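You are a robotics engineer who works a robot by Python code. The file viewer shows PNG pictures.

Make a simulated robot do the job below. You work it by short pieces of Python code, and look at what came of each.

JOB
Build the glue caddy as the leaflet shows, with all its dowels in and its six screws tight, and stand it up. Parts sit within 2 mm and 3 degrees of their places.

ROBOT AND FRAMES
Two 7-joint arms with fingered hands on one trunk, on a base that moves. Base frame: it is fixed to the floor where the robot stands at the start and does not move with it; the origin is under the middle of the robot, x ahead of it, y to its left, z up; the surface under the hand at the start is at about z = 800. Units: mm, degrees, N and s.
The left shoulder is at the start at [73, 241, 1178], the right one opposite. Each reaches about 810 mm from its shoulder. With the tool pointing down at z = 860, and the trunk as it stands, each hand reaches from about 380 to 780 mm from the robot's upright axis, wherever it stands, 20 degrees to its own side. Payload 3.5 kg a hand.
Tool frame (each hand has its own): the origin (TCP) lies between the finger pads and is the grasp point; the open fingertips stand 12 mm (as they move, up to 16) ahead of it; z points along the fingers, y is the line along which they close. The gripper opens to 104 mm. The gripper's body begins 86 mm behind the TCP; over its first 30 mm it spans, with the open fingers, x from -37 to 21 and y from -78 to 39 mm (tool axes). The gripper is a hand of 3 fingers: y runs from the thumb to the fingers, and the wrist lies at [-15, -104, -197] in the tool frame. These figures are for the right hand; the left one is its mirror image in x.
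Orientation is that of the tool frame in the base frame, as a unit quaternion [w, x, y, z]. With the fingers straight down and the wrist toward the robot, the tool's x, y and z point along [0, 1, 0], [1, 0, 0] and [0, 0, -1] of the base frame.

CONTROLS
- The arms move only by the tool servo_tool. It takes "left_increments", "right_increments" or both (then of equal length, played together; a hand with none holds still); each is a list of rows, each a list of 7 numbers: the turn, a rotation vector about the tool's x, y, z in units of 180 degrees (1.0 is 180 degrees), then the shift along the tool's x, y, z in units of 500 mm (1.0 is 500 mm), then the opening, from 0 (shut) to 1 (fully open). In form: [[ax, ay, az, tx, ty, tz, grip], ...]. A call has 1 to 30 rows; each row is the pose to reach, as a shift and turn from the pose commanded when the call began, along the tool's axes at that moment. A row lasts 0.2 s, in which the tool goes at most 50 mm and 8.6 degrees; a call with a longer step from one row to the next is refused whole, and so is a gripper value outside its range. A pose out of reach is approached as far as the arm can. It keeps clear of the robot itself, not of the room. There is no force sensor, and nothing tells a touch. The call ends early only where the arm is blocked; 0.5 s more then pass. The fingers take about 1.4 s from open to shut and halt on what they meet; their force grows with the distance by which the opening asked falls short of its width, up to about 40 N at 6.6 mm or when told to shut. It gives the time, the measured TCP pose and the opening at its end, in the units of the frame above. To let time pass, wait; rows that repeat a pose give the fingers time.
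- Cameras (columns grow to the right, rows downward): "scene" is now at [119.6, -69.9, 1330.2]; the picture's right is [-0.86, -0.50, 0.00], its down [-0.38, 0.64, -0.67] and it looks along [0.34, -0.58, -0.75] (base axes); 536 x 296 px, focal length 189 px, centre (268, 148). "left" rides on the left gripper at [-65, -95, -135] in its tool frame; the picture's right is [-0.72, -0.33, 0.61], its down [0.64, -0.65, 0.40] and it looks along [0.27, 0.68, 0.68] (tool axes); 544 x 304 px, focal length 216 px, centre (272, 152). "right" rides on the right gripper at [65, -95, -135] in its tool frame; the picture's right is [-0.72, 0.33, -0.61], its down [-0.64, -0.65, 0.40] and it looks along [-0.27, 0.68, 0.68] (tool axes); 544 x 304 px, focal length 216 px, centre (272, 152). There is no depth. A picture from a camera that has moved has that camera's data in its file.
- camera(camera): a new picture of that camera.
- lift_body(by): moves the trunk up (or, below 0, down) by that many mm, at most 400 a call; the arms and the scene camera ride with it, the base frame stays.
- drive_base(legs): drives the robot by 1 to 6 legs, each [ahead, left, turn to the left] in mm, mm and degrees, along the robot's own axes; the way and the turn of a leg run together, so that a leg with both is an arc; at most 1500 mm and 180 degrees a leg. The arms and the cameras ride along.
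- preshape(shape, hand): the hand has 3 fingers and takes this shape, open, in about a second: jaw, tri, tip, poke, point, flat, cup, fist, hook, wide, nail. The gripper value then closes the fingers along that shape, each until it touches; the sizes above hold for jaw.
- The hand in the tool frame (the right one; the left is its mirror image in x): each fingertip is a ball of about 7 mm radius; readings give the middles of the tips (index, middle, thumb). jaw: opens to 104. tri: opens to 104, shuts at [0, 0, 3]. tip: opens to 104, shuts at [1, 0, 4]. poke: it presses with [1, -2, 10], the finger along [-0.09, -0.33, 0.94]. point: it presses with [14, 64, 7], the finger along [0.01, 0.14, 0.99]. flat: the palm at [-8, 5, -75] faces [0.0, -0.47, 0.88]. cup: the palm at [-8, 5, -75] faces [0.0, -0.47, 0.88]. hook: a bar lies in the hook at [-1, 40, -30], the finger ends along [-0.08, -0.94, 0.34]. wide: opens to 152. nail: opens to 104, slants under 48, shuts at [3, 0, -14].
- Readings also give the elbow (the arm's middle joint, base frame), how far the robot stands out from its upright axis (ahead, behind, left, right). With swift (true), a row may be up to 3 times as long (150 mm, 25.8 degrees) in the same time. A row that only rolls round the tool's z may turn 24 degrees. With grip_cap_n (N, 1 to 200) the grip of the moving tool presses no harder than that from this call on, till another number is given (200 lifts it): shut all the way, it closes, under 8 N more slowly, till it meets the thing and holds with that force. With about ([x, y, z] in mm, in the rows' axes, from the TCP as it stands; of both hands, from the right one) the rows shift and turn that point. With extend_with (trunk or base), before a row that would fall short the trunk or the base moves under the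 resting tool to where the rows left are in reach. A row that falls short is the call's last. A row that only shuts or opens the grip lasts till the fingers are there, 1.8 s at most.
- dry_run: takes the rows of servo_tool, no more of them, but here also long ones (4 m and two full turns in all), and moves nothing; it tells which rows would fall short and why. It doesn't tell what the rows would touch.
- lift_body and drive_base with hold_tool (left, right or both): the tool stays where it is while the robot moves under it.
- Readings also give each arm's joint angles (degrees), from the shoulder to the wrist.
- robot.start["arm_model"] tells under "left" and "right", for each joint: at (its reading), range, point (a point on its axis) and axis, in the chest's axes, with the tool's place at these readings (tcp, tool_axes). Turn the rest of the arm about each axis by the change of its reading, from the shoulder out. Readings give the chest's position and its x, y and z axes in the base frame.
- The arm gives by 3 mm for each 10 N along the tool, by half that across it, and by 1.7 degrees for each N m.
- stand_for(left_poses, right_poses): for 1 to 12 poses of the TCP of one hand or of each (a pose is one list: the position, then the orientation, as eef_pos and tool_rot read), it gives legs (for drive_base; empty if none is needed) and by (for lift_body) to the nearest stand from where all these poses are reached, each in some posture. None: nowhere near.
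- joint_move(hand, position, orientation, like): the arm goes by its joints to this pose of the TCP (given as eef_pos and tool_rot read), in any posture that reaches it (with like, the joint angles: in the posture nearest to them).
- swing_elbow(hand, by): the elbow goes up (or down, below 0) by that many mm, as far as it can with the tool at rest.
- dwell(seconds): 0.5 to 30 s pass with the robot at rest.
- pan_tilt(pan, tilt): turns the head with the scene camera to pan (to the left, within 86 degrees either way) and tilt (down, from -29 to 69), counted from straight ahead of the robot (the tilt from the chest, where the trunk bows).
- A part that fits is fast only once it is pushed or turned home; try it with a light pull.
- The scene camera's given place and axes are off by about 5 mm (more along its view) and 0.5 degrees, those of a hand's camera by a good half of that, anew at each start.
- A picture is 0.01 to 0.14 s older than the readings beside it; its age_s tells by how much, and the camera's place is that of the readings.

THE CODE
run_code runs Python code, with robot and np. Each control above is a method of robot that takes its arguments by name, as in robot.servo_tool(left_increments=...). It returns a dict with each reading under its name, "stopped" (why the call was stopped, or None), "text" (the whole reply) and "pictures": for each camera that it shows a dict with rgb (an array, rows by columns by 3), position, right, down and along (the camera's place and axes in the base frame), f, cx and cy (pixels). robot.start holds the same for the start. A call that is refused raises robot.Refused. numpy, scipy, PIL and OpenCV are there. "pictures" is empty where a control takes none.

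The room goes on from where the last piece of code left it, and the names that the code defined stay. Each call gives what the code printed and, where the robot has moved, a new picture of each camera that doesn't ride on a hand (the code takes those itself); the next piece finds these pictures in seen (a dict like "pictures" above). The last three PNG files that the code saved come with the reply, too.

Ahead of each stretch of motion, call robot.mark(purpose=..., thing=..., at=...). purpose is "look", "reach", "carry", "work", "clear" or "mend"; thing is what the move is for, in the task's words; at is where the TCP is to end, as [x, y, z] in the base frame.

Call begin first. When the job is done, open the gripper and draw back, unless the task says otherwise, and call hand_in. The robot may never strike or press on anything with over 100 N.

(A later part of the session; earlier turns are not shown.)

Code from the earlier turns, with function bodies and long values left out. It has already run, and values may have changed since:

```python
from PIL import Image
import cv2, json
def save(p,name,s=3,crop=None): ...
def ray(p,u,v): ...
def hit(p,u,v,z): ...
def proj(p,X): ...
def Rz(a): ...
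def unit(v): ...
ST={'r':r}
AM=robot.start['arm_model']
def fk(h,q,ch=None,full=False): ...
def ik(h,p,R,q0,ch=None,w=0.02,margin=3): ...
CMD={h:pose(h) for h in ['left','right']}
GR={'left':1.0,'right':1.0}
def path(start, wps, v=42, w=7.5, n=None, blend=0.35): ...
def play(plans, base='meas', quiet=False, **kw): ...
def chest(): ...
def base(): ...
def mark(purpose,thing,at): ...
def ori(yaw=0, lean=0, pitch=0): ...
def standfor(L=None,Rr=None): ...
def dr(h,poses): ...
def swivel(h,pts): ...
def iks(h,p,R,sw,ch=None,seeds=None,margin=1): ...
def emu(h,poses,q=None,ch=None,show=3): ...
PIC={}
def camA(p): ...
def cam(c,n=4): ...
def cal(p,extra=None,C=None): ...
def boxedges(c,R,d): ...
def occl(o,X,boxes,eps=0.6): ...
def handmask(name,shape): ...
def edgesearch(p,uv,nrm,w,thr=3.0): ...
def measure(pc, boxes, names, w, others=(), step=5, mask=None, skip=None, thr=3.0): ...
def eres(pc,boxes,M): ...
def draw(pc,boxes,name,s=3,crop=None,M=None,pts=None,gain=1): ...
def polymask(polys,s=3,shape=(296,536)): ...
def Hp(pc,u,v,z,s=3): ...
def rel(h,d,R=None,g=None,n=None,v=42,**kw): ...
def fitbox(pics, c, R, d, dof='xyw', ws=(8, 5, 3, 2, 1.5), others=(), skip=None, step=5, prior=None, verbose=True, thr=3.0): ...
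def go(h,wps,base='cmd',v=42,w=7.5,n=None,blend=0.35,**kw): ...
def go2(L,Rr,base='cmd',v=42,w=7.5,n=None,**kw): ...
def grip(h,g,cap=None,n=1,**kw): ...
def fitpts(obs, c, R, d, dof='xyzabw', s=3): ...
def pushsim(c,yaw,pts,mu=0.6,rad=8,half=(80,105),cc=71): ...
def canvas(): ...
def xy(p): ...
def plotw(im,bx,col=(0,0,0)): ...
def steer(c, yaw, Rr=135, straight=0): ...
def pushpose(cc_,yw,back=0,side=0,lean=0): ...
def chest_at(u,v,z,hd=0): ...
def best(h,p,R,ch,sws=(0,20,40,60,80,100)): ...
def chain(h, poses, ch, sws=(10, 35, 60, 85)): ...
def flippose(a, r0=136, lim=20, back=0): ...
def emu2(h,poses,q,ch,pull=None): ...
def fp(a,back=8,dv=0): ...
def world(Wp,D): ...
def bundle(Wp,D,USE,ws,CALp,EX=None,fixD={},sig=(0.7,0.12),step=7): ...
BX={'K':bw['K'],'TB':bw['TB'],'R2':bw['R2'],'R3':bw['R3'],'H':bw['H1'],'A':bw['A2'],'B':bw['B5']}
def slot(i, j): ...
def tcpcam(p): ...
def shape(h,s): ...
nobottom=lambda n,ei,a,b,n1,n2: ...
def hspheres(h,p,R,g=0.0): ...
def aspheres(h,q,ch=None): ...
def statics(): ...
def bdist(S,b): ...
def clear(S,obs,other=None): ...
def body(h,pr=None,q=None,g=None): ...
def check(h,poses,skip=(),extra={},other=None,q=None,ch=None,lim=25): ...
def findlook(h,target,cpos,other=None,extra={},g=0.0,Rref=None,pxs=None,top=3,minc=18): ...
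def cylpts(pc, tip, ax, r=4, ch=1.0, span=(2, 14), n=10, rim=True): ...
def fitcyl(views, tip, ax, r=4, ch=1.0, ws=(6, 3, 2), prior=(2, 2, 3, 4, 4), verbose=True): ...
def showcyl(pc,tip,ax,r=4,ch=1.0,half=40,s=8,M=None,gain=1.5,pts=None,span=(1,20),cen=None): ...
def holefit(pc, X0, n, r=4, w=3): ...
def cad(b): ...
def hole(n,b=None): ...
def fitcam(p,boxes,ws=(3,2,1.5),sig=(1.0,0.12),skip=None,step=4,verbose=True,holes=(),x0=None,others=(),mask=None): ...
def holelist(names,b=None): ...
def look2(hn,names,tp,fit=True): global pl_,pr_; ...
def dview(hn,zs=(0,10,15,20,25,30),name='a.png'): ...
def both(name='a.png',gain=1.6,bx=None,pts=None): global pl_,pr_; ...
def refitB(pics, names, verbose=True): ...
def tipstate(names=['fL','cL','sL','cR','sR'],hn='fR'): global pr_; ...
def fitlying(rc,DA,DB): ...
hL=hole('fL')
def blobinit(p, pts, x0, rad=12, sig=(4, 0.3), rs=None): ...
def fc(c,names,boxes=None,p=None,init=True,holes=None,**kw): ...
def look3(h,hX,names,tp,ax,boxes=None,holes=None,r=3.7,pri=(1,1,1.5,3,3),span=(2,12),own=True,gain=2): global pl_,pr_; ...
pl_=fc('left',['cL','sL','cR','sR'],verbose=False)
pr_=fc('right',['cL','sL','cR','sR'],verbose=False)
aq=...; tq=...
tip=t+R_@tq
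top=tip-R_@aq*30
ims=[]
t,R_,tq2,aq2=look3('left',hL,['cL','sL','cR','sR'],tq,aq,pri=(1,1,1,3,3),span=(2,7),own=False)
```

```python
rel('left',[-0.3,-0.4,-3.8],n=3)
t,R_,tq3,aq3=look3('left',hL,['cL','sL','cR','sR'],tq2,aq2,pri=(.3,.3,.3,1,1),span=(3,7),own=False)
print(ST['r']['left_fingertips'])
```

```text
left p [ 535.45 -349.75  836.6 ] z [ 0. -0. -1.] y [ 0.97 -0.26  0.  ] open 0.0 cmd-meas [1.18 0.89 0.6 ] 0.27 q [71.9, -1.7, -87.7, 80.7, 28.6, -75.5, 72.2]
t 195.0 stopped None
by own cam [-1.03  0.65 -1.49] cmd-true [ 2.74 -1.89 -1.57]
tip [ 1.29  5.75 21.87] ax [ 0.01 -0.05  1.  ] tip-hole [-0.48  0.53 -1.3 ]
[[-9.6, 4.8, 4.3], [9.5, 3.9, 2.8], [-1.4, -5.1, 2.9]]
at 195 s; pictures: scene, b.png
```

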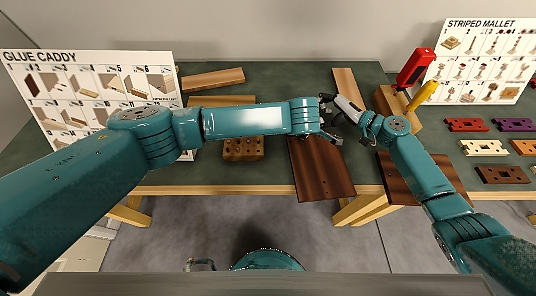

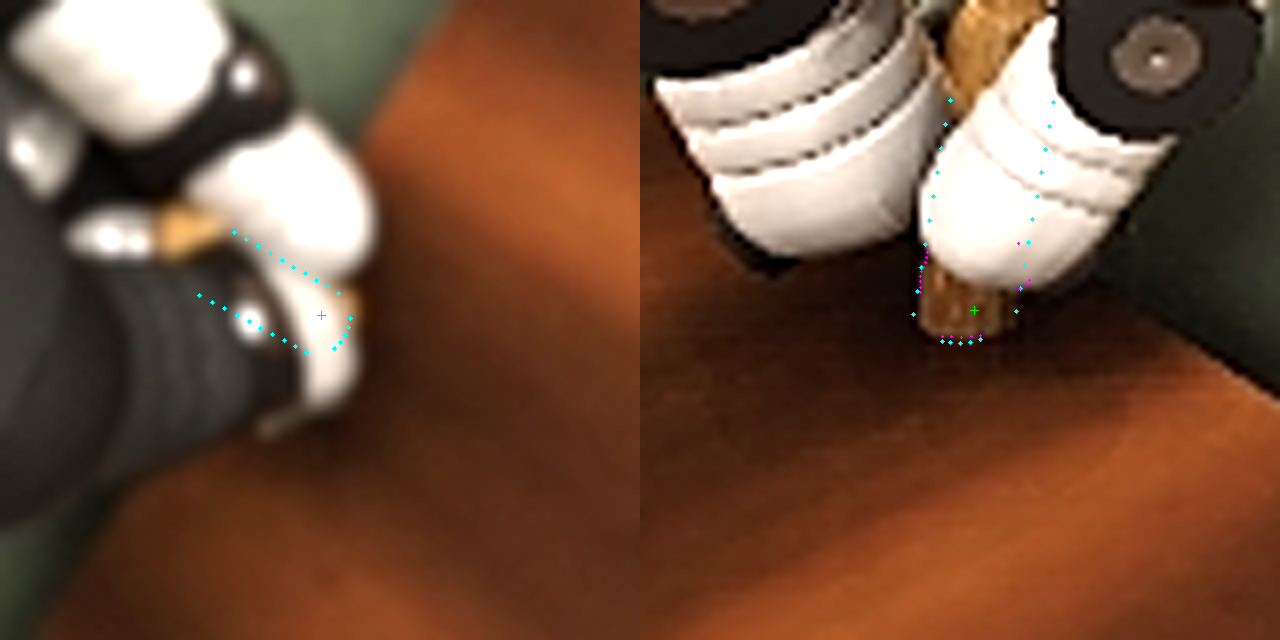

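```python
mark('work','start the dowel in the second floor hole',CMD['left'][0]+[0.6,0,-6])
rel('left',[0.6,0,-6],n=3)
print(ST['r']['left_fingertips'])
pl_=fc('left',['cL','sL','cR','sR'],verbose=False); pr_=fc('right',['cL','sL','cR','sR'],verbose=False); t,R_=pl_['tcp']; print('tip-hole if no slip',t+R_@tq2-hL,'cmd-true',CMD['left'][0]-t)
uv=proj(pr_,hL+[0,0,14]).astype(int); draw(pr_,{},'a.png',8,(uv[0]-40,uv[1]-40,uv[0]+40,uv[1]+40),pts=[hL+[0,0,z] for z in (0,10,20,25,30)],gain=1.8);
```

```text
left p [ 537.26 -348.6   832.8 ] z [ 0. -0. -1.] y [ 0.97 -0.26  0.  ] open 0.0 cmd-meas [-0.03 -0.26 -1.6 ] 0.17 q [71.5, -1.8, -87.8, 80.1, 28.2, -74.8, 72.1]
t 195.8 stopped None
[[-7.8, 3.9, 2.4], [8.9, 3.1, 2.6], [-0.5, -4.9, 1.8]]
tip-hole if no slip [-0.48  0.08 -5.21] cmd-true [ 2.79 -1.39 -3.86]
at 196 s; pictures: scene, a.png
```

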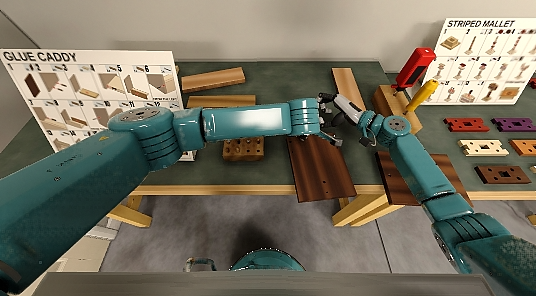

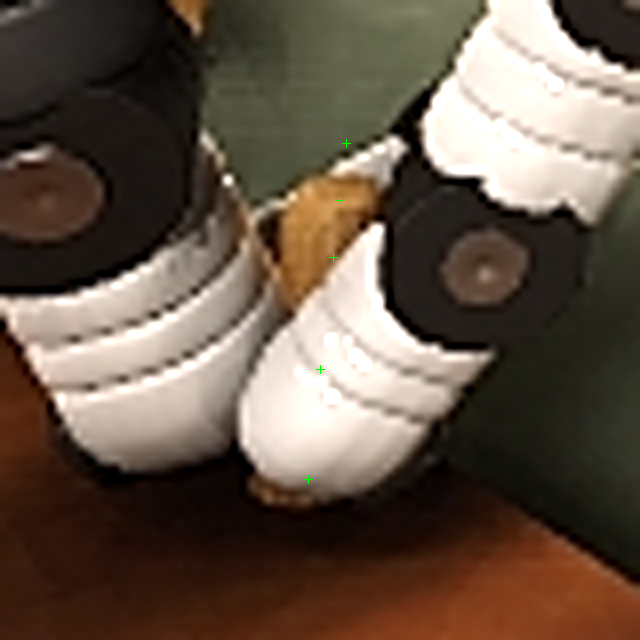

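```python
p0,R0=CMD['left']; off=CMD['left'][0]-t; off[2]=-1.3
pk=np.array([-1.8,-0.3,3.2]); bias=np.array([-0.5,-2.6,-0.9])   # left camera's TCP estimate carries this bias (tool axes)
pt=hL+[0,0,26+7+9]-R0@(pk-bias)+off
mark('reach','top of the second floor dowel',pt)
play({'left':[(p0+[0,0,1.5],R0,0.0),(p0+[0,0,2],R0,0.2),(p0+[0,0,2],R0,0.22)]},'cmd',quiet=True)
go('left',[(p0+[0,0,22],R0,0.22),(pt,R0,0.22)],v=14,grip_cap_n=200)
shape('left','poke'); GR['left']=0
pl_=fc('left',['cL','sL','cR','sR'],verbose=False); pr_=fc('right',['cL','sL','cR','sR'],verbose=False); t,R_=pl_['tcp']; ball=t+R_@(ST['r']['left_fingertips'][0]-bias); print('ball-hole',ball-hL)
Image.fromarray(np.hstack([showcyl(p,hL+[0,0,26],np.array([0,0,1.]),pts=[hL,ball],gain=1.5,span=(1,25)) for p in (pl_,pr_)])).save('a.png')
```

```text
left p [ 541.24 -347.24  863.  ] z [ 0.  0. -1.] y [ 0.97 -0.26  0.  ] open 22.4 cmd-meas [-0.06 -0.04  0.  ] 0.06 q [73.9, -1.3, -85.2, 82.3, 30.6, -77.9, 70.4]
t 198.4 stopped None
poke 0.0 [[-1.6, 4.9, 4.2], [9.0, -2.8, -43.7], [-10.8, 1.6, -38.0]]
ball-hole [ 5.78  0.11 40.2 ]
at 200 s; pictures: scene, a.png
```

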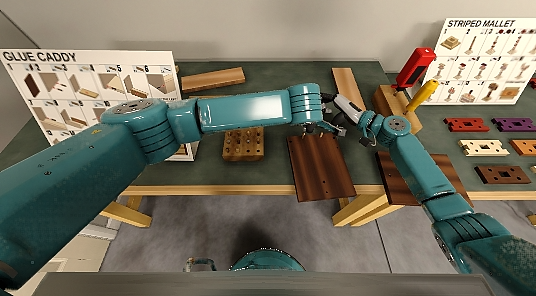

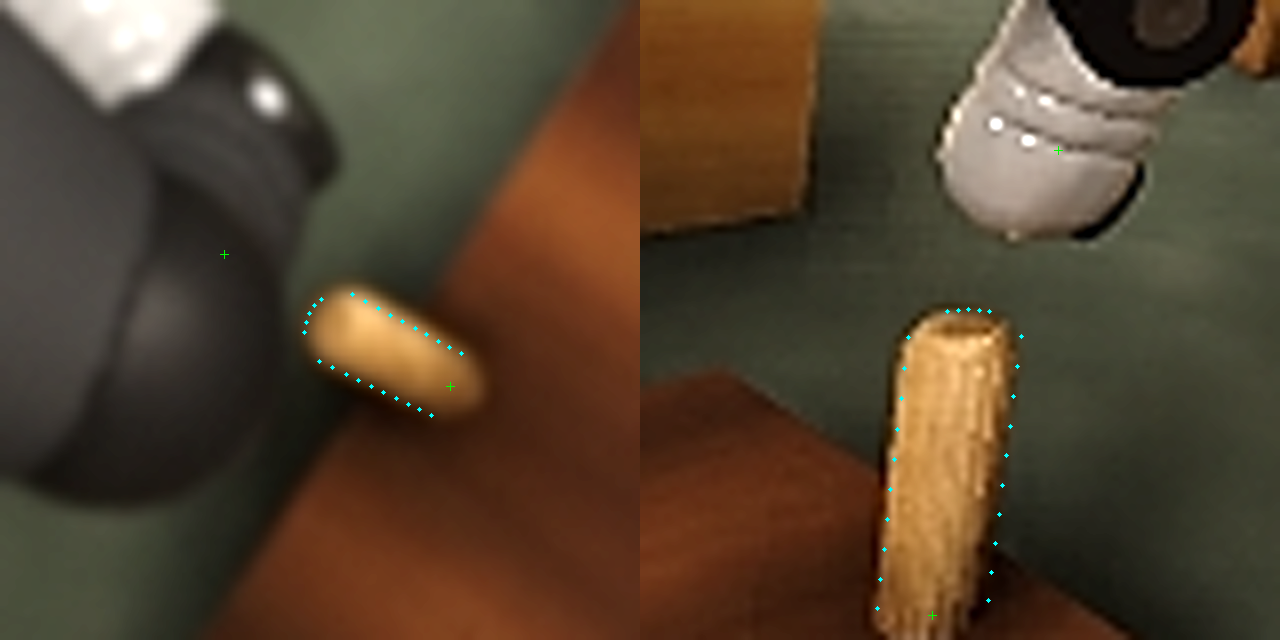

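```python
p0,R0=CMD['left']; mark('work','press the second floor dowel home',p0+[0,-1.2,-24])
go('left',[(p0+[0,-1.2,-7],R0,0),(p0+[-0.8,-1.0,-24],R0,0)],v=4)
def pstate(h,hX,names,boxes=None,holes=None):
    global pl_,pr_
    pl_=fc('left',names,boxes,holes=holes,verbose=False); pr_=fc('right',names,boxes,holes=holes,verbose=False); t,R_=(pl_ if h=='left' else pr_)['tcp']; ft=np.array(ST['r'][h+'_fingertips'][0])
    ball=t+R_@(ft-(bias if h=='left' else 0)); print('tip',ft,'ball-hole',ball-hX,'cmd-true',CMD[h][0]-t)
    ims=[]
    for p in (pl_,pr_):
        uv=proj(p,hX+[0,0,16]).astype(int); x0=int(np.clip(uv[0]-40,0,464)); y0=int(np.clip(uv[1]-40,0,224))
        ims.append(draw(p,{},None,7,(x0,y0,x0+80,y0+80),pts=[hX+[0,0,z] for z in (0,10,17,25)]+[ball],gain=1.6))
    Image.fromarray(np.hstack(ims)).save('a.png')
pstate('left',hL,['cL','sL','cR','sR'])
```

```text
left p [ 543.7  -349.39  848.6 ] z [ 0.01 -0.01 -1.  ] y [ 0.97 -0.26  0.01] open 0.0 cmd-meas [-3.32  1.1  -9.6 ] 0.73 q [72.8, -1.6, -86.9, 80.4, 29.0, -75.2, 71.4]
t 201.9 stopped None
tip [-2.2 -1.5  2.4] ball-hole [ 0.89 -0.25 27.21] cmd-true [-0.11 -2.24 -9.69]
at 202 s; pictures: scene, a.png
```

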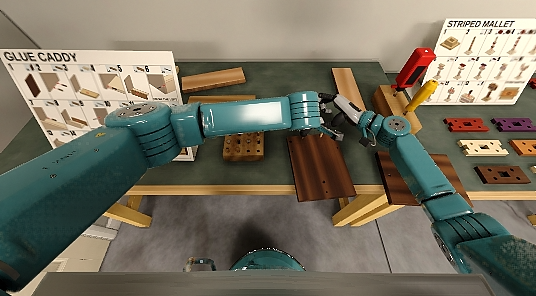

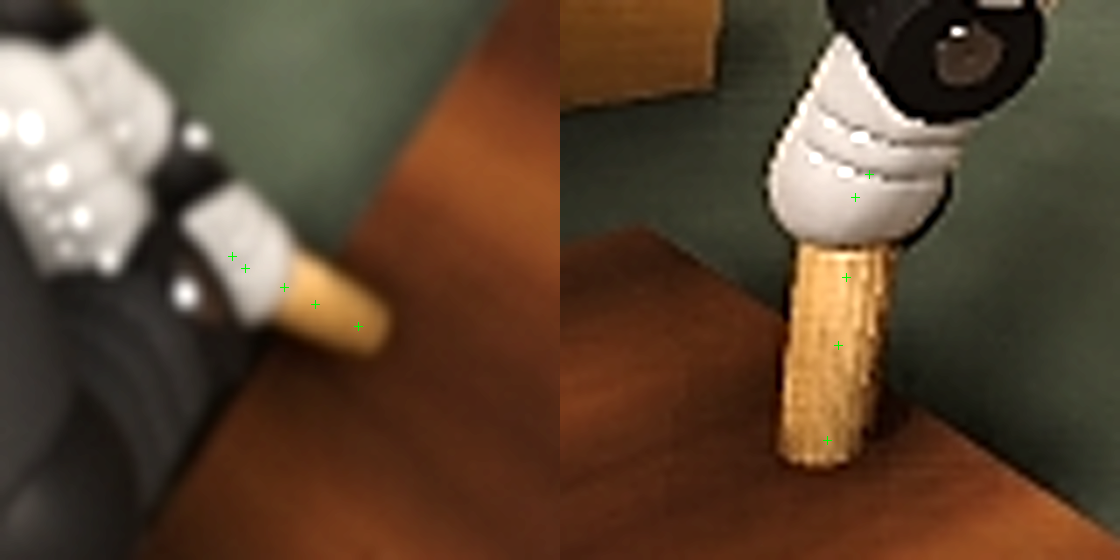

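```python
rel('left',[-2.5,0.5,-15],v=4)
pstate('left',hL,['cL','sL','cR','sR'])
```

```text
left p [ 544.4  -349.54  842.  ] z [ 0.02 -0.01 -1.  ] y [ 0.97 -0.26  0.02] open 0.0 cmd-meas [ -6.52   1.75 -18.  ] 1.42 q [72.0, -1.8, -87.1, 79.8, 27.7, -74.3, 71.7]
t 203.4 stopped None
tip [-2.2 -1.5  2.4] ball-hole [ 1.86 -1.19 22.53] cmd-true [ -3.55  -0.82 -19.98]
at 203 s; pictures: scene, a.png
```

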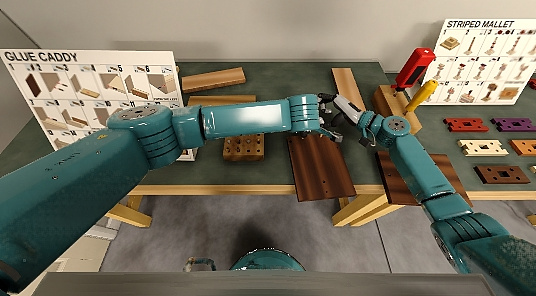

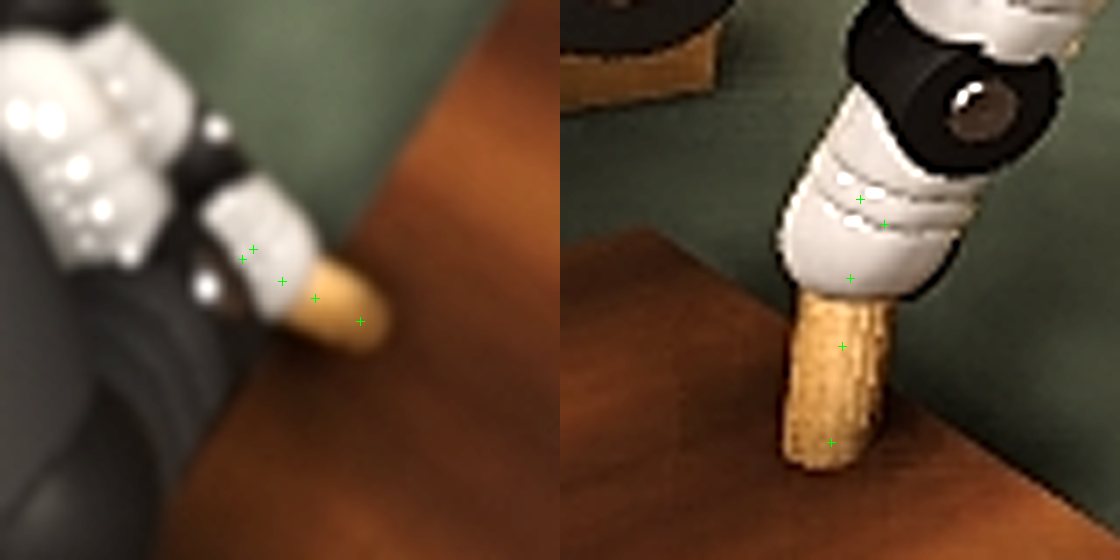

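```python
p0,R0=CMD['left']; mark('clear','second floor dowel',p0+[0,25,75])
go('left',[(p0+[4,-1,19],R0,0),(p0+[4,0,35],R0,0),(p0+[0,25,75],R0,0)],v=22)
pr_=fc('right',['cL','sL','cR','sR']); PIC['r41']=pr_
ims=[]
for n in ('fL','fR'):
    h0=hole(n); (tq_,aq_),M=fitcyl([(pr_,(np.zeros(3),np.eye(3)),(2,12),True)],h0+[0,0,17],np.array([0,0,1.]),r=3.8,prior=(.2,.2,5,2,2),ws=(3,2),verbose=False); print(n,tq_-h0,aq_)
    ims.append(showcyl(pr_,tq_,aq_,M=M[0],r=3.8,span=(1,17),pts=[h0,h0+[0,0,17]]))
Image.fromarray(np.hstack(ims)).save('a.png')
s=cam('scene'); PIC['s41']=s; save(s,'b.png',2)
```

```text
left p [ 537.61 -322.33  899.1 ] z [ 0. -0. -1.] y [ 0.97 -0.26  0.  ] open 0.0 cmd-meas [ 0.27 -0.46 -0.1 ] 0.13 q [77.1, 4.1, -83.1, 91.5, 34.2, -82.7, 70.7]
t 205.0 stopped None
camfit right [-1.93 -0.37 -1.16  0.1  -0.34 -0.4 ] n 57 med 0.09 holes 2 [0.1 0.1]
fL [-0.12  0.07 18.17] [ 0.02 -0.01  1.  ]
fR [-0.11  0.11 18.09] [ 0.01 -0.01  1.  ]
at 205 s; pictures: scene, a.png, b.png
```

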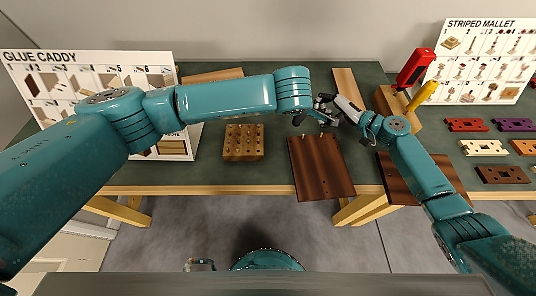

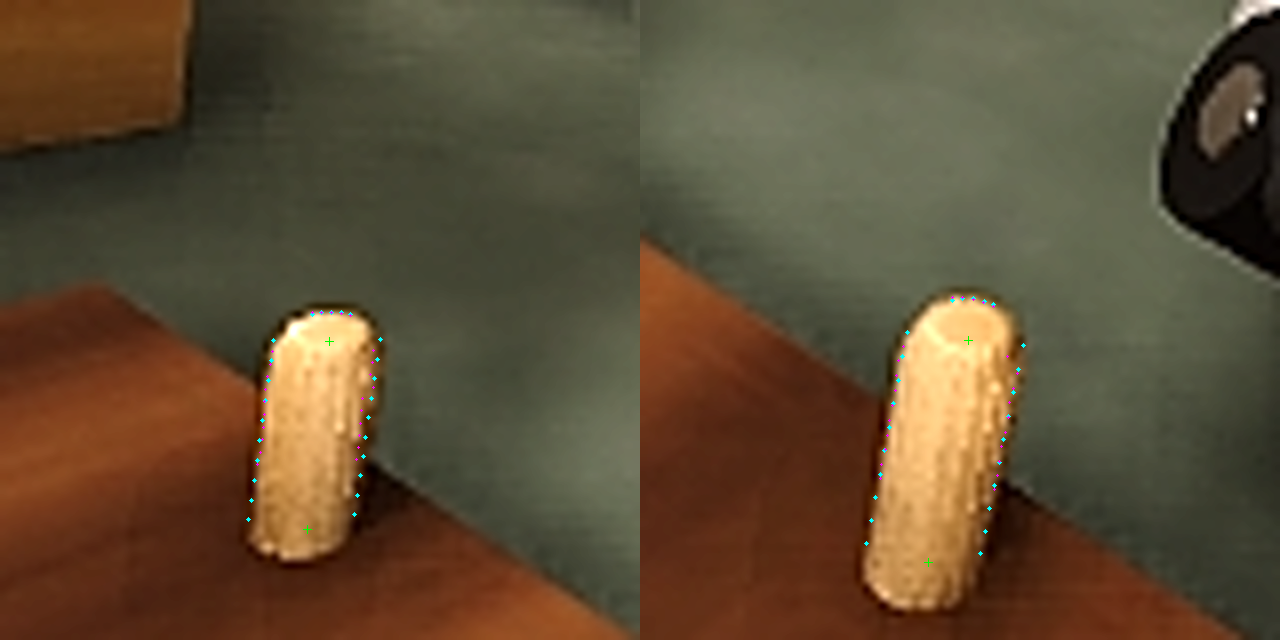

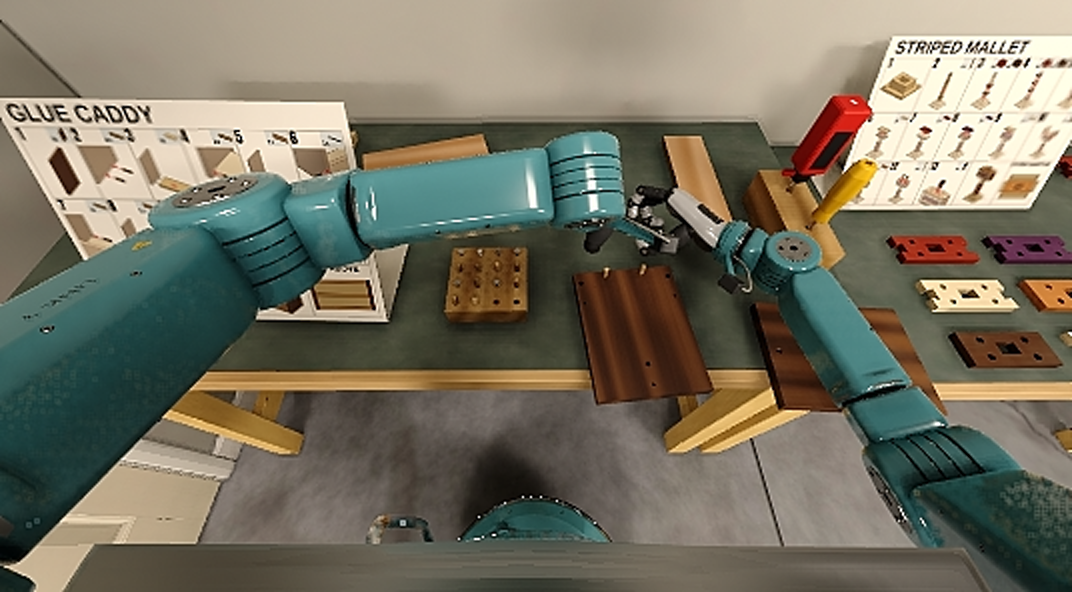

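```python
p38=PIC['r38']; p40=cal(PIC['r40']); p13=cal(PIC['s13'])
F0=(np.array([857,282,809.2]),np.eye(3),(124,250,18))
bx={'F':F0,'R2':BX['R2'],'H':BX['H']}
a=draw(p38,bx,None,5,(300,0,420,120)); b=draw(p40,bx,None,4,(80,40,280,190))
Image.fromarray(np.hstack([a,b])).save('a.png')
draw(p13,bx,'b.png',2);
```

```text
at 205 s; pictures: a.png, b.png
```

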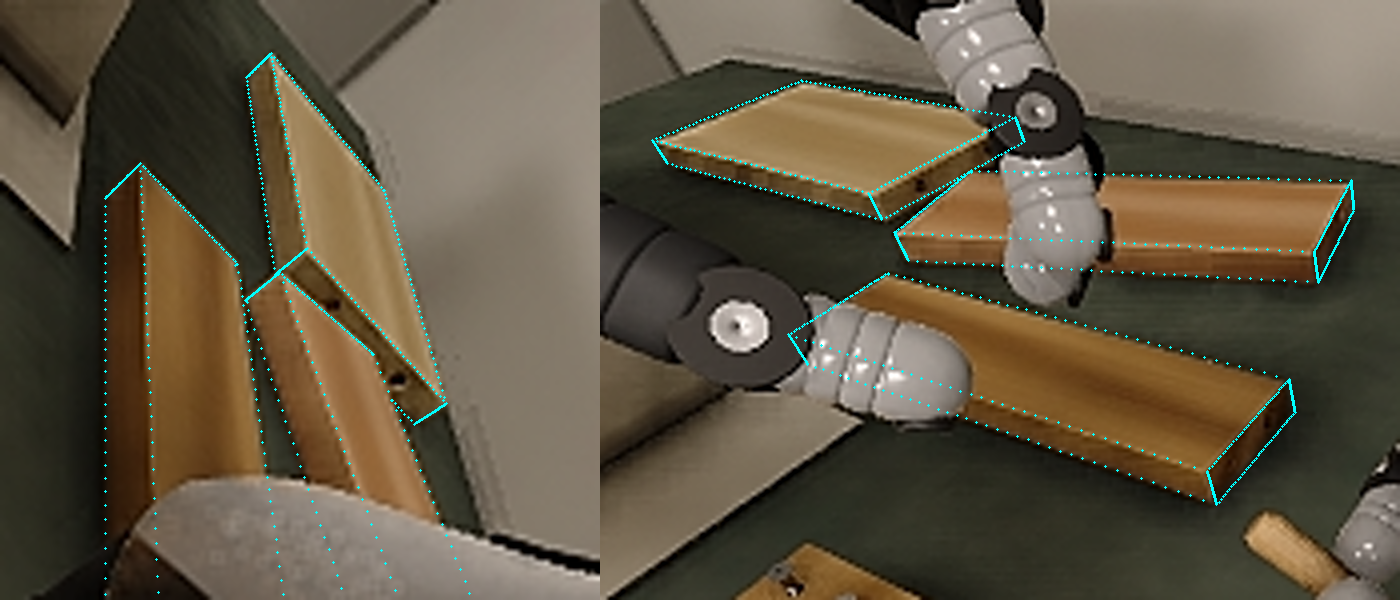

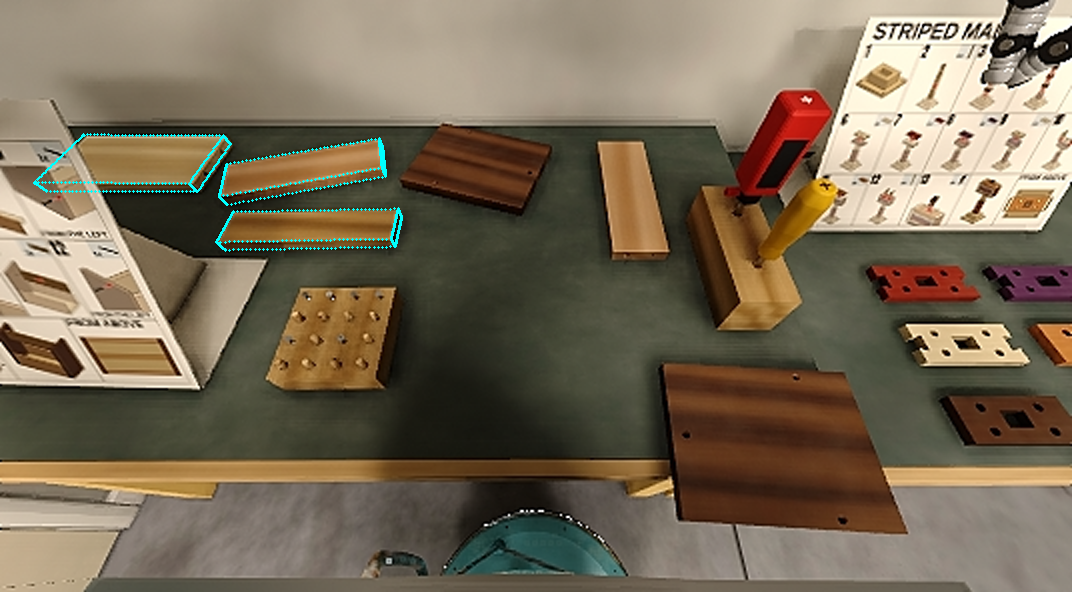

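```python
F0,_=fitbox([p38,p40,p13],*F0,dof='xyw',ws=(3,2),others=[BX['R2'],BX['H'],statics()['leaflet']],skip=nobottom); BX['F']=F0
print({k:v for k,v in ST['r'].items() if k not in ('pictures','text')})
ims=[]
for k in ['S0','S1','S2','S3','s4','s5']:
    p=PIC[k]; print(k,p['position'].round(0),p['along'].round(2)); ims.append(p['rgb'])
Image.fromarray(cv2.resize(np.vstack([np.hstack(ims[0:2]),np.hstack(ims[2:4]),np.hstack(ims[4:6])]),None,fx=1.3,fy=1.3)).save('a.png')
```

```text
fit [855.13 275.38 809.2 ] turn [ 0.   0.  -0.1] dx [-1.87 -6.62 -0.1 ] sd [0.57 0.87 0.36] n [38, 42, 34] med [0.23, 0.16, 0.09]
{'stopped': None, 't': 205.0, 'left_eef_pos': [381.2, -497.6, 899.1], 'left_tool_rot': [0.001, 0.894, 0.449, 0.0], 'left_opening': 0.0, 'left_shape': 'poke', 'left_fingertips': [[-2.6, 1.2, 3.8], [9.1, -3.5, -46.6], [-6.0, -3.7, -41.5]], 'left_joint angles': [77.1, 4.1, -83.1, 91.5, 34.2, -82.7, 70.7], 'left_elbow': [361.8, -149.3, 1080.4], 'right_eef_pos': [424.9, -588.8, 853.8], 'right_tool_rot': [-0.015, 0.569, 0.698, 0.436], 'right_opening': 25.6, 'right_shape': 'nail', 'right_fingertips': [[2.0, 19.4, -14.3], [-9.3, -4.4, -48.0], [2.0, -21.0, -15.5]], 'right_joint angles': [27.9, 27.4, -18.9, 76.1, 110.8, -41.4, -51.7], 'right_elbow': [-16.3, -648.8, 941.3], "left joints allow a turn about the tool's z of": [110.0, -70.0], 'trunk travel left (down, up)': [-282.0, 472.0], 'robot x, y, heading': [-57.7, -233.9, -21.8], 'stands out': [620.0, 240.0, 302.0, 440.0], 'chest position': [-8.7, -253.5, 1188.3], 'chest axes': [[0.9207, -0.3636, -0.142], [0.3673, 0.9301, 0.0001], [0.1321, -0.0522, 0.9899]], 'head pan, tilt': [0.0, 57.9]}
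S0 [ 137.  -21. 1330.] [ 0.52 -0.41 -0.75]
S1 [ 147.   51. 1325.] [ 0.59  0.18 -0.79]
S2 [ 147.   51. 1326.] [ 0.59  0.18 -0.79]
S3 [  92. -381. 1345.] [ 0.77 -0.   -0.64]
s4 [  92. -381. 1346.] [ 0.77 -0.   -0.64]
s5 [ 192. -159. 1345.] [ 0.77 -0.   -0.64]
at 205 s; pictures: a.png
```

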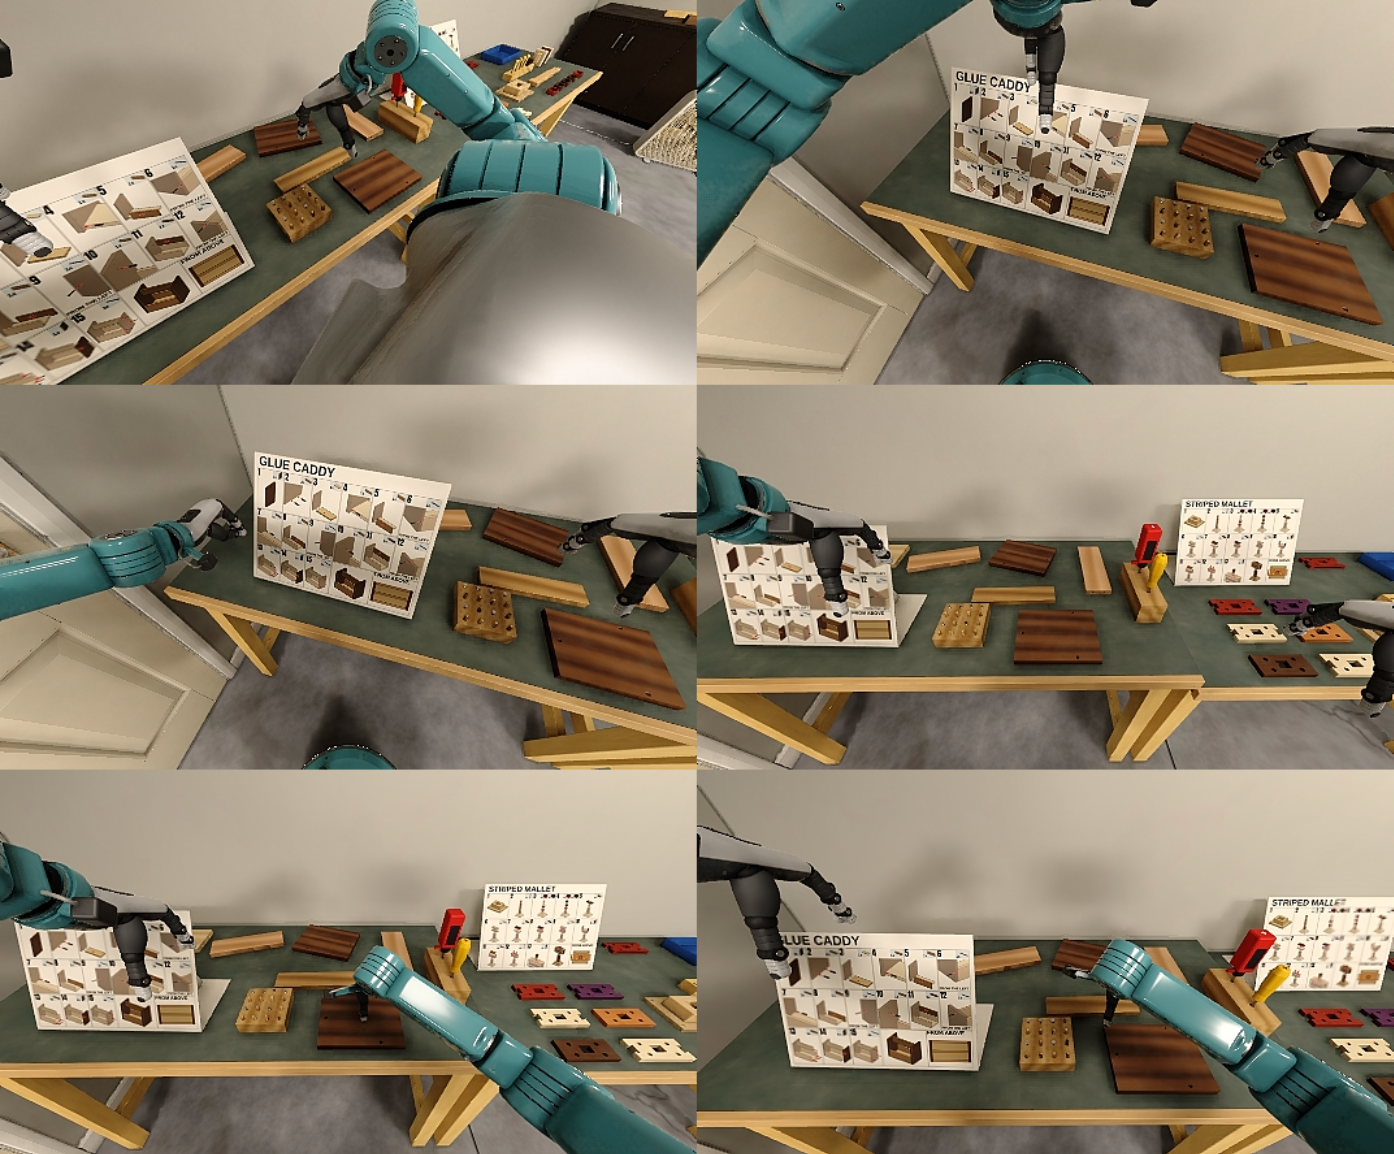

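```python
p=cal(PIC['S2']) if 'name' in PIC['S2'] else PIC['S2']
for a in ((205/1.3,710/1.3-296),(240/1.3,662/1.3-296),(165/1.3,765/1.3-296)): print(hit(p,*a,0))
print(AM['right']['range'],AM['left']['range'])
print(fk('right',np.array(ST['r']['right_joint angles']),None,True)[2], chest()[0])
```

```text
[168.34 766.03   0.  ]
[418.18 731.3    0.  ]
[-59.13 797.25   0.  ]
[[-66.0, 170.0], [-23.0, 147.0], [-147.0, 147.0], [2.0, 144.0], [-164.0, 164.0], [-115.0, 115.0], [-172.0, 172.0]] [[-66.0, 170.0], [-23.0, 147.0], [-147.0, 147.0], [2.0, 144.0], [-164.0, 164.0], [-115.0, 115.0], [-172.0, 172.0]]
[[ 105.18 -412.38 1185.44]
 [ 105.24 -479.38 1185.44]
 [ 132.4  -521.   1109.76]
 [ 222.78 -609.81  938.48]
 [ 312.47 -609.55  911.51]
 [ 499.01 -577.51  906.42]
 [ 533.39 -535.25  898.73]] [  85.23 -238.9  1188.3 ]
at 205 s; pictures: none, as the robot has not moved
```

```python
import itertools
obsF={k:v for k,v in statics().items()}; obsF['lwall']=(np.array([168,766+50,1000.])+[7,0,0],Rz(-7.9),(3000,100,2000)); obsF.update({k:BX[k] for k in ('R2','H')})
def armsearch(h,p,R,g,bases,zs,obs,L1=303,L2=280):
    W=p+R@[15 if h=='left' else -15,-104,-197]; sg=1 if h=='left' else -1; out=[]
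    Hs=hspheres(h,p,R,g)[6:]; ch_=min(bdist(Hs,b).min() for n,b in obs.items() if n!='table')
    for (u,v,hd),z in itertools.product(bases,zs):
        c,C=chest_at(u,v,z,hd); S=c+C@[20,240.5*sg,0]; d=np.linalg.norm(W-S)
        if d>572 or d<250: continue
        e=(W-S)/d; a=(L1**2-L2**2+d*d)/(2*d); r=np.sqrt(L1**2-a*a); e1=unit(np.array([0,0,-1.])+e*e[2]); e2=np.cross(e,e1); e2*=np.sign(e2@C[:,1]*sg)
        bst=None
        for sw in (0,25,50,75,100):
            E=S+e*a+r*(e1*np.cos(np.radians(sw))+e2*np.sin(np.radians(sw)))
            A_=np.array([[*(W+(E-W)*t),48+8*t] for t in np.linspace(0.15,1,8)]+[[*(E+(S-E)*t),56] for t in (.25,.5,.75,1)])
            cl={n:bdist(A_,b).min() for n,b in obs.items()}; k=min(cl,key=cl.get)
            if bst is None or cl[k]>bst[0]: bst=(round(min(cl[k],ch_)),k,sw,round(d),u,v,hd,z)
        out.append(bst)
    return sorted(out,key=lambda x:-x[0])
cF=BX['F'][0]
for h,sg,bases in (('right',-1,[(135,v,hd) for v in range(-250,200,50) for hd in (0,15,30,45)]),('left',1,[(135,v,hd) for v in range(150,451,50) for hd in (0,-15,-30)])):
    for off in (0,30):
        for lean in (0,20,35,50):
            R=ori(0,-sg*lean); p=cF+[0,sg*off,5]
            o=armsearch(h,p,R,1.4,bases,(1036,1110,1190,1260),obsF)
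            print(h,off,lean,o[:1],[x for x in o if abs(x[6])<=15][:1],[x for x in o if x[6]==0][:1])
```

```text
right 0 0 [(4, 'leaflet', 100, 493, 135, 150, 45, 1190)] [(-46, 'leaflet', 100, 532, 135, 150, 15, 1036)] []
right 0 20 [(20, 'leaflet', 100, 484, 135, -50, 45, 1036)] [(-20, 'strut', 100, 497, 135, 150, 15, 1036)] [(-48, 'leaflet', 100, 568, 135, 150, 0, 1036)]
right 0 35 [(29, 'strut', 100, 459, 135, -50, 45, 1036)] [(-7, 'strut', 100, 503, 135, 100, 15, 1036)] [(-44, 'strut', 75, 550, 135, 150, 0, 1036)]
right 0 50 [(37, 'strut', 100, 445, 135, -50, 45, 1036)] [(8, 'strut', 100, 517, 135, 50, 15, 1036)] [(-19, 'strut', 100, 541, 135, 150, 0, 1036)]
right 30 0 [(7, 'leaflet', 100, 524, 135, 150, 45, 1260)] [(-42, 'leaflet', 100, 515, 135, 150, 15, 1036)] []
right 30 20 [(29, 'strut', 100, 464, 135, -50, 45, 1036)] [(-11, 'strut', 100, 508, 135, 100, 15, 1036)] [(-51, 'strut', 75, 553, 135, 150, 0, 1036)]
right 30 35 [(37, 'strut', 100, 441, 135, -50, 45, 1036)] [(7, 'strut', 100, 513, 135, 50, 15, 1036)] [(-22, 'strut', 75, 537, 135, 150, 0, 1036)]
right 30 50 [(44, 'strut', 100, 456, 135, -100, 45, 1036)] [(24, 'strut', 100, 502, 135, 50, 15, 1036)] [(3, 'strut', 100, 530, 135, 150, 0, 1036)]
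left 0 0 [(33, 'strut', 100, 464, 135, 400, -30, 1036)] [(13, 'strut', 75, 504, 135, 350, -15, 1036)] [(-20, 'leaflet', 75, 530, 135, 250, 0, 1036)]
left 0 20 [(46, 'lwall', 100, 398, 135, 300, -30, 1036)] [(45, 'strut', 100, 475, 135, 350, -15, 1036)] [(25, 'leaflet', 75, 525, 135, 300, 0, 1036)]
left 0 35 [(59, 'lwall', 50, 523, 135, 400, -15, 1110)] [(59, 'lwall', 50, 523, 135, 400, -15, 1110)] [(57, 'leaflet', 75, 514, 135, 300, 0, 1036)]
left 0 50 [(66, 'table', 50, 498, 135, 300, -15, 1110)] [(66, 'table', 50, 498, 135, 300, -15, 1110)] [(63, 'leaflet', 75, 500, 135, 200, 0, 1036)]
left 30 0 [(42, 'strut', 100, 448, 135, 400, -30, 1036)] [(27, 'strut', 75, 490, 135, 350, -15, 1036)] [(-3, 'leaflet', 75, 519, 135, 250, 0, 1036)]
left 30 20 [(55, 'strut', 50, 444, 135, 350, -30, 1110)] [(53, 'lwall', 75, 438, 135, 250, -15, 1036)] [(45, 'leaflet', 75, 532, 135, 350, 0, 1036)]
left 30 35 [(64, 'leaflet', 50, 487, 135, 300, -15, 1110)] [(64, 'leaflet', 50, 487, 135, 300, -15, 1110)] [(56, 'leaflet', 75, 494, 135, 200, 0, 1036)]
left 30 50 [(73, 'leaflet', 25, 518, 135, 400, -30, 1190)] [(72, 'leaflet', 75, 554, 135, 300, 0, 1110)] [(72, 'leaflet', 75, 554, 135, 300, 0, 1110)]
at 205 s; pictures: none, as the robot has not moved
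```

```python
lo,hi=np.array(AM['left']['range']).T
res=[]
R=ori(0,-24); p=cF+[0,5,5]
Hs=hspheres('left',p,R,1.4)[6:]; print({n:round(bdist(Hs,b).min()) for n,b in obsF.items()})
for (u,v,hd),z in itertools.product([(u,v,hd) for u in (100,135) for v in (250,300,350) for hd in (0,-10,-20,-30)],(1036,1075,1110,1150)):
    ch=chest_at(u,v,z,hd); S=ch[0]+ch[1]@[20,240.5,0]; d=np.linalg.norm(p+R@[15,-104,-197]-S)
    if d>562: continue
    for sw in (30,50,70):
        for q in iks('left',p,R,sw,ch,seeds=[[60,10,-60,60,40,-50,40]]):
            cl=clear(aspheres('left',q,ch),obsF); k=min(cl,key=cl.get); m=np.minimum(q-lo,hi-q).min()
            res.append((round(cl[k]),k,round(m),sw,round(d),u,v,hd,z,q.round(0).tolist()))
res.sort(key=lambda x:-min(x[0],x[2]*3))
for x in res[:10]: print(x)
print()
for x in [x for x in res if x[5]==100][:5]+[x for x in res if x[7]==0][:4]+[x for x in res if x[8]>=1110][:4]+[x for x in res if x[3]==30][:4]: print(x)
pts=fk('left',np.array(ST['r']['left_joint angles']),None,True)[2]; print(swivel('left',pts))
```

```text
{'table': 17, 'wall': 112, 'leaflet': 95, 'leafbase': 117, 'strut': 51, 'Kp': 410, 'TB': 892, 'yellow': 918, 'red': 894, 'leaf2': 1022, 'lwall': 254, 'R2': 168, 'H': 221}
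(50, 'lwall', 44, 70, 416, 135, 300, -30, 1075, [58.0, 59.0, -42.0, 100.0, 45.0, -62.0, 73.0])
(49, 'strut', 52, 70, 479, 100, 350, -20, 1036, [87.0, 36.0, -65.0, 81.0, 48.0, -63.0, 71.0])
(49, 'strut', 55, 70, 461, 100, 350, -30, 1075, [71.0, 50.0, -55.0, 87.0, 45.0, -60.0, 72.0])
(49, 'strut', 52, 70, 474, 135, 300, -10, 1036, [88.0, 30.0, -68.0, 83.0, 49.0, -63.0, 70.0])
(49, 'strut', 54, 70, 452, 135, 300, -20, 1075, [75.0, 44.0, -60.0, 90.0, 45.0, -60.0, 72.0])
(49, 'lwall', 45, 70, 491, 135, 350, -10, 1036, [91.0, 22.0, -70.0, 77.0, 47.0, -63.0, 73.0])
(49, 'leaflet', 57, 70, 488, 135, 350, -20, 1110, [74.0, 34.0, -66.0, 78.0, 41.0, -55.0, 74.0])
(48, 'strut', 47, 70, 430, 100, 300, -30, 1036, [69.0, 60.0, -45.0, 97.0, 51.0, -64.0, 68.0])
(48, 'strut', 45, 70, 422, 135, 250, -20, 1036, [75.0, 54.0, -53.0, 99.0, 51.0, -64.0, 68.0])
(48, 'strut', 36, 70, 390, 135, 250, -30, 1036, [49.0, 67.0, -25.0, 108.0, 52.0, -65.0, 67.0])

(49, 'strut', 52, 70, 479, 100, 350, -20, 1036, [87.0, 36.0, -65.0, 81.0, 48.0, -63.0, 71.0])
(49, 'strut', 55, 70, 461, 100, 350, -30, 1075, [71.0, 50.0, -55.0, 87.0, 45.0, -60.0, 72.0])
(48, 'strut', 47, 70, 430, 100, 300, -30, 1036, [69.0, 60.0, -45.0, 97.0, 51.0, -64.0, 68.0])
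(47, 'strut', 53, 70, 465, 100, 300, -20, 1036, [84.0, 44.0, -61.0, 86.0, 51.0, -62.0, 67.0])
(45, 'strut', 43, 50, 479, 100, 350, -20, 1036, [75.0, 29.0, -43.0, 81.0, 38.0, -72.0, 61.0])
(37, 'leaflet', 34, 70, 519, 135, 300, 0, 1036, [93.0, 11.0, -72.0, 66.0, 53.0, -58.0, 63.0])
(37, 'leaflet', 25, 70, 537, 135, 350, 0, 1036, [95.0, 2.0, -74.0, 57.0, 51.0, -57.0, 65.0])
(35, 'leaflet', 29, 50, 519, 135, 300, 0, 1036, [84.0, 6.0, -54.0, 66.0, 40.0, -66.0, 54.0])
(35, 'leaflet', 22, 50, 537, 135, 350, 0, 1036, [86.0, -1.0, -56.0, 57.0, 38.0, -64.0, 57.0])
(49, 'leaflet', 57, 70, 488, 135, 350, -20, 1110, [74.0, 34.0, -66.0, 78.0, 41.0, -55.0, 74.0])
(48, 'strut', 50, 70, 437, 135, 300, -30, 1110, [54.0, 55.0, -45.0, 94.0, 42.0, -57.0, 72.0])
(47, 'strut', 48, 50, 450, 135, 350, -30, 1110, [50.0, 39.0, -30.0, 91.0, 32.0, -67.0, 63.0])
(46, 'leaflet', 62, 70, 475, 135, 350, -30, 1150, [59.0, 46.0, -55.0, 82.0, 37.0, -53.0, 76.0])
(32, 'table', 41, 30, 450, 135, 350, -30, 1110, [44.0, 27.0, -12.0, 91.0, 23.0, -74.0, 50.0])
(30, 'leaflet', 29, 30, 511, 135, 350, -10, 1075, [68.0, 6.0, -34.0, 69.0, 23.0, -70.0, 49.0])
(30, 'leaflet', 40, 30, 488, 135, 350, -20, 1110, [55.0, 17.0, -25.0, 78.0, 22.0, -69.0, 49.0])
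(26, 'leaflet', 40, 30, 500, 100, 350, -20, 1075, [64.0, 17.0, -25.0, 73.0, 25.0, -71.0, 47.0])
71.56133328992084
at 205 s; pictures: none, as the robot has not moved
```

```python
p=PIC['S2']
for a in ((266,676),(277,662)): print('leg foot',hit(p,a[0]/1.3,a[1]/1.3-296,0))
p=cal(PIC['s41'])
for a in ((297,452),(303,430),(665,447)): print('leg foot',hit(p,a[0]/2,a[1]/2,0))
for z in (100,250,400):
    print(z,[(hit(p,a[0]/2,a[1]/2,z)-base()[0])[:2].round(0).tolist() for a in ((530,496),(460,542),(612,542),(370,520),(430,518))])
im=PIC['s41']['rgb'][230:296,150:360]; Image.fromarray(cv2.resize(im,None,fx=5,fy=5,interpolation=2)).save('a.png')
print(standfor(L=[(cF+[0,5,5],ori(0,-24))]))
```

```text
leg foot [391.56 571.18   0.  ]
leg foot [474.02 549.5    0.  ]
leg foot [405.89 535.58   0.  ]
leg foot [475.16 538.95   0.  ]
leg foot [ 427.73 -669.11    0.  ]
100 [[243.0, 11.0], [132.0, 199.0], [134.0, -212.0], [182.0, 454.0], [187.0, 288.0]]
250 [[232.0, 10.0], [135.0, 174.0], [137.0, -186.0], [178.0, 398.0], [183.0, 253.0]]
400 [[221.0, 8.0], [138.0, 149.0], [139.0, -160.0], [175.0, 342.0], [179.0, 217.0]]
legs: [[225.0, 300.0, 0.0]]
by: 0.0
{'stopped': None, 'text': 'legs: [[225.0, 300.0, 0.0]]\nby: 0.0', 'legs': [[225.0, 300.0, 0.0]], 'by': 0.0, 'pictures': {}}
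at 205 s; pictures: scene, a.png
```

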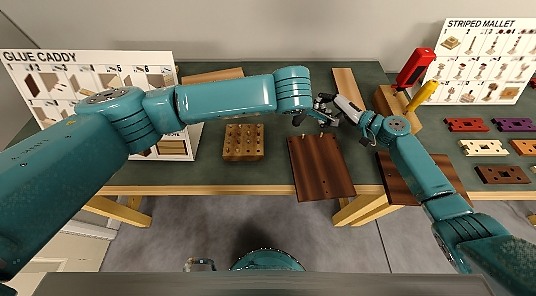

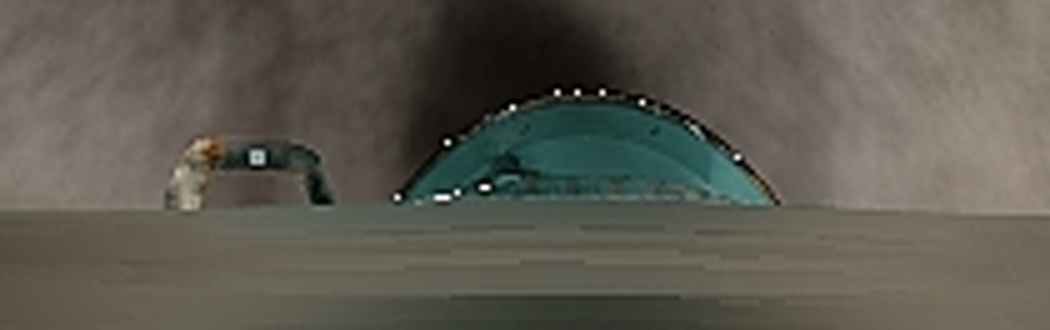

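```python
RF=ori(0,-24); pF=cF+[0,3,5]
def rebase(pR,b_from,b_to):
    # the pose that rides from base b_from to base b_to
    dR=Rz(b_to[2]-b_from[2]); return np.array([*b_to[:2],0])+dR@(pR[0]-np.array([*b_from[:2],0])),dR@pR[1]
b0=(*base()[0][:2],base()[1])
def simarm(h,poses,q,ch,obs,lim=60):
    lo,hi=np.array(AM[h]['range']).T; worst={};mm=999;em=0
    for i,x in enumerate(poses):
        q,e=ik(h,x[0],x[1],q,ch,margin=1); em=max(em,e); mm=min(mm,np.minimum(q-lo,hi-q).min())
        for n,v in clear(np.vstack([hspheres(h,x[0],x[1],x[2])[6:],aspheres(h,q,ch)]),obs).items():
            if n not in worst or v<worst[n][0]: worst[n]=(round(v),i)
    pts=fk(h,q,ch,True)[2]
    print(' n',len(poses),'err',round(em,1),'jm',round(mm),q.round(0),'sw',round(swivel(h,pts)),'elbow',pts[3].round(0),{n:v for n,v in worst.items() if v[0]<lim}); return q
q0=np.array(ST['r']['left_joint angles'])
for bF,z in (((120,330,-25),1110),((130,340,-35),1188),((130,340,-30),1188),((130,300,-40),1188)):
    print(bF,z)
    W1=(np.array([800,330,1160.]),RF); W0=rebase(W1,bF,b0)
    q=simarm('left',path((*CMD['left'],0),[(np.array([560,-200,1100.]),W0[1],0),(*W0,0)]),q0,None,obsF)
    ch=chest_at(*bF[:2],z,bF[2]); W2=(W1[0]+[0,0,z-1188],RF)
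    q=simarm('left',path((*W2,1.3),[(pF+[0,20,90],RF,1.3),(pF,RF,1.3)]),q,ch,obsF)
```

```text
(120, 330, -25) 1110
 n 14 err 0.0 jm 8 [ 86.  46. -42.  92.  57. -92.  63.] sw 54 elbow [ 329.  204. 1161.] {}
 n 8 err 0.0 jm 23 [ 63.  40. -49.  82.  39. -59.  66.] sw 61 elbow [567. 582. 966.] {'table': (17, 7), 'leaflet': (31, 4), 'strut': (45, 7), 'lwall': (38, 1)}
(130, 340, -35) 1188
 n 17 err 0.0 jm 1 [ 81.  63. -37. 104.  62. -94.  69.] sw 58 elbow [ 257.  262. 1162.] {}
 n 10 err 0.0 jm 25 [ 49.  49. -49.  78.  35. -46.  74.] sw 71 elbow [ 572.  583. 1033.] {'table': (17, 9), 'leaflet': (32, 7), 'strut': (45, 9), 'lwall': (16, 2)}
(130, 340, -30) 1188
 n 15 err 0.0 jm 4 [ 83.  53. -37.  99.  58. -95.  67.] sw 54 elbow [ 301.  231. 1154.] {}
 n 10 err 0.0 jm 23 [ 52.  39. -48.  72.  35. -48.  68.] sw 63 elbow [ 557.  572. 1020.] {'table': (17, 9), 'leaflet': (27, 9), 'strut': (43, 9), 'lwall': (28, 2)}
(130, 300, -40) 1188
 n 19 err 0.0 jm 1 [ 84.  84. -46. 108.  74. -84.  69.] sw 68 elbow [ 160.  299. 1193.] {}
 n 10 err 0.0 jm 35 [ 53.  67. -67.  86.  39. -36.  89.] sw 94 elbow [ 591.  577. 1092.] {'table': (17, 9), 'leaflet': (27, 9), 'strut': (47, 9), 'lwall': (14, 2)}
at 205 s; pictures: none, as the robot has not moved
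```

```python
p=PIC['S2']
for a in ((218,385),(250,490)):
    o=p['position']; d=ray(p,a[0]/1.3,a[1]/1.3-296); print('corner',o+d*(982-o[0])/d[0])
p=PIC['S1']
for a in ((929-697,3),(947-697,90)):
    o=p['position']; d=ray(p,a[0]/1.3,a[1]/1.3); print('corner',o+d*(982-o[0])/d[0])
im=np.hstack([PIC['S1']['rgb'][:,:260],PIC['S2']['rgb'][:,:260]]); Image.fromarray(cv2.resize(im,None,fx=2.6,fy=2.6,interpolation=2)).save('a.png')
bF=(130,325,-30); W1=(np.array([800,320,1150.]),ori(0,-24,15)); W0=rebase(W1,bF,b0); print(W0[0])
_=emu('left',path((*CMD['left'],0),[(np.array([590,-150,1090.]),ori(10,-15,15),0),(*W0,0)]),show=2)
```

```text
corner [ 982.    747.42 1076.8 ]
corner [982.   767.31 686.32]
corner [ 982.    696.03 1072.5 ]
corner [982.   739.31 763.92]
[ 616.34   89.92 1150.  ]
0 [ 542. -309.  915.] [ 78.   7. -82.  95.  34. -84.  72.] err 0.0 elbow [ 390.    8. 1084.] sw 72
2 [ 558. -257.  972.] [ 80.  16. -76. 106.  34. -89.  77.] err 0.0 elbow [ 390.   59. 1101.] sw 71
4 [ 573. -205. 1029.] [ 83.  24. -70. 113.  35. -92.  81.] err 0.0 elbow [ 383.  102. 1119.] sw 71
6 [ 587. -147. 1077.] [ 84.  33. -64. 119.  36. -93.  83.] err 0.0 elbow [ 366.  146. 1132.] sw 70
8 [ 598.  -79. 1108.] [ 84.  43. -59. 120.  40. -91.  82.] err 0.0 elbow [ 339.  189. 1143.] sw 69
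10 [ 606.   -3. 1127.] [ 83.  53. -54. 119.  45. -86.  80.] err 0.0 elbow [ 301.  230. 1151.] sw 69
12 [ 614.   73. 1146.] [ 82.  62. -50. 115.  49. -81.  77.] err 0.0 elbow [ 264.  258. 1160.] sw 68
13 [ 616.   90. 1150.] [ 82.  64. -49. 113.  50. -80.  76.] err 0.0 elbow [ 257.  263. 1162.] sw 68
at 205 s; pictures: a.png
```

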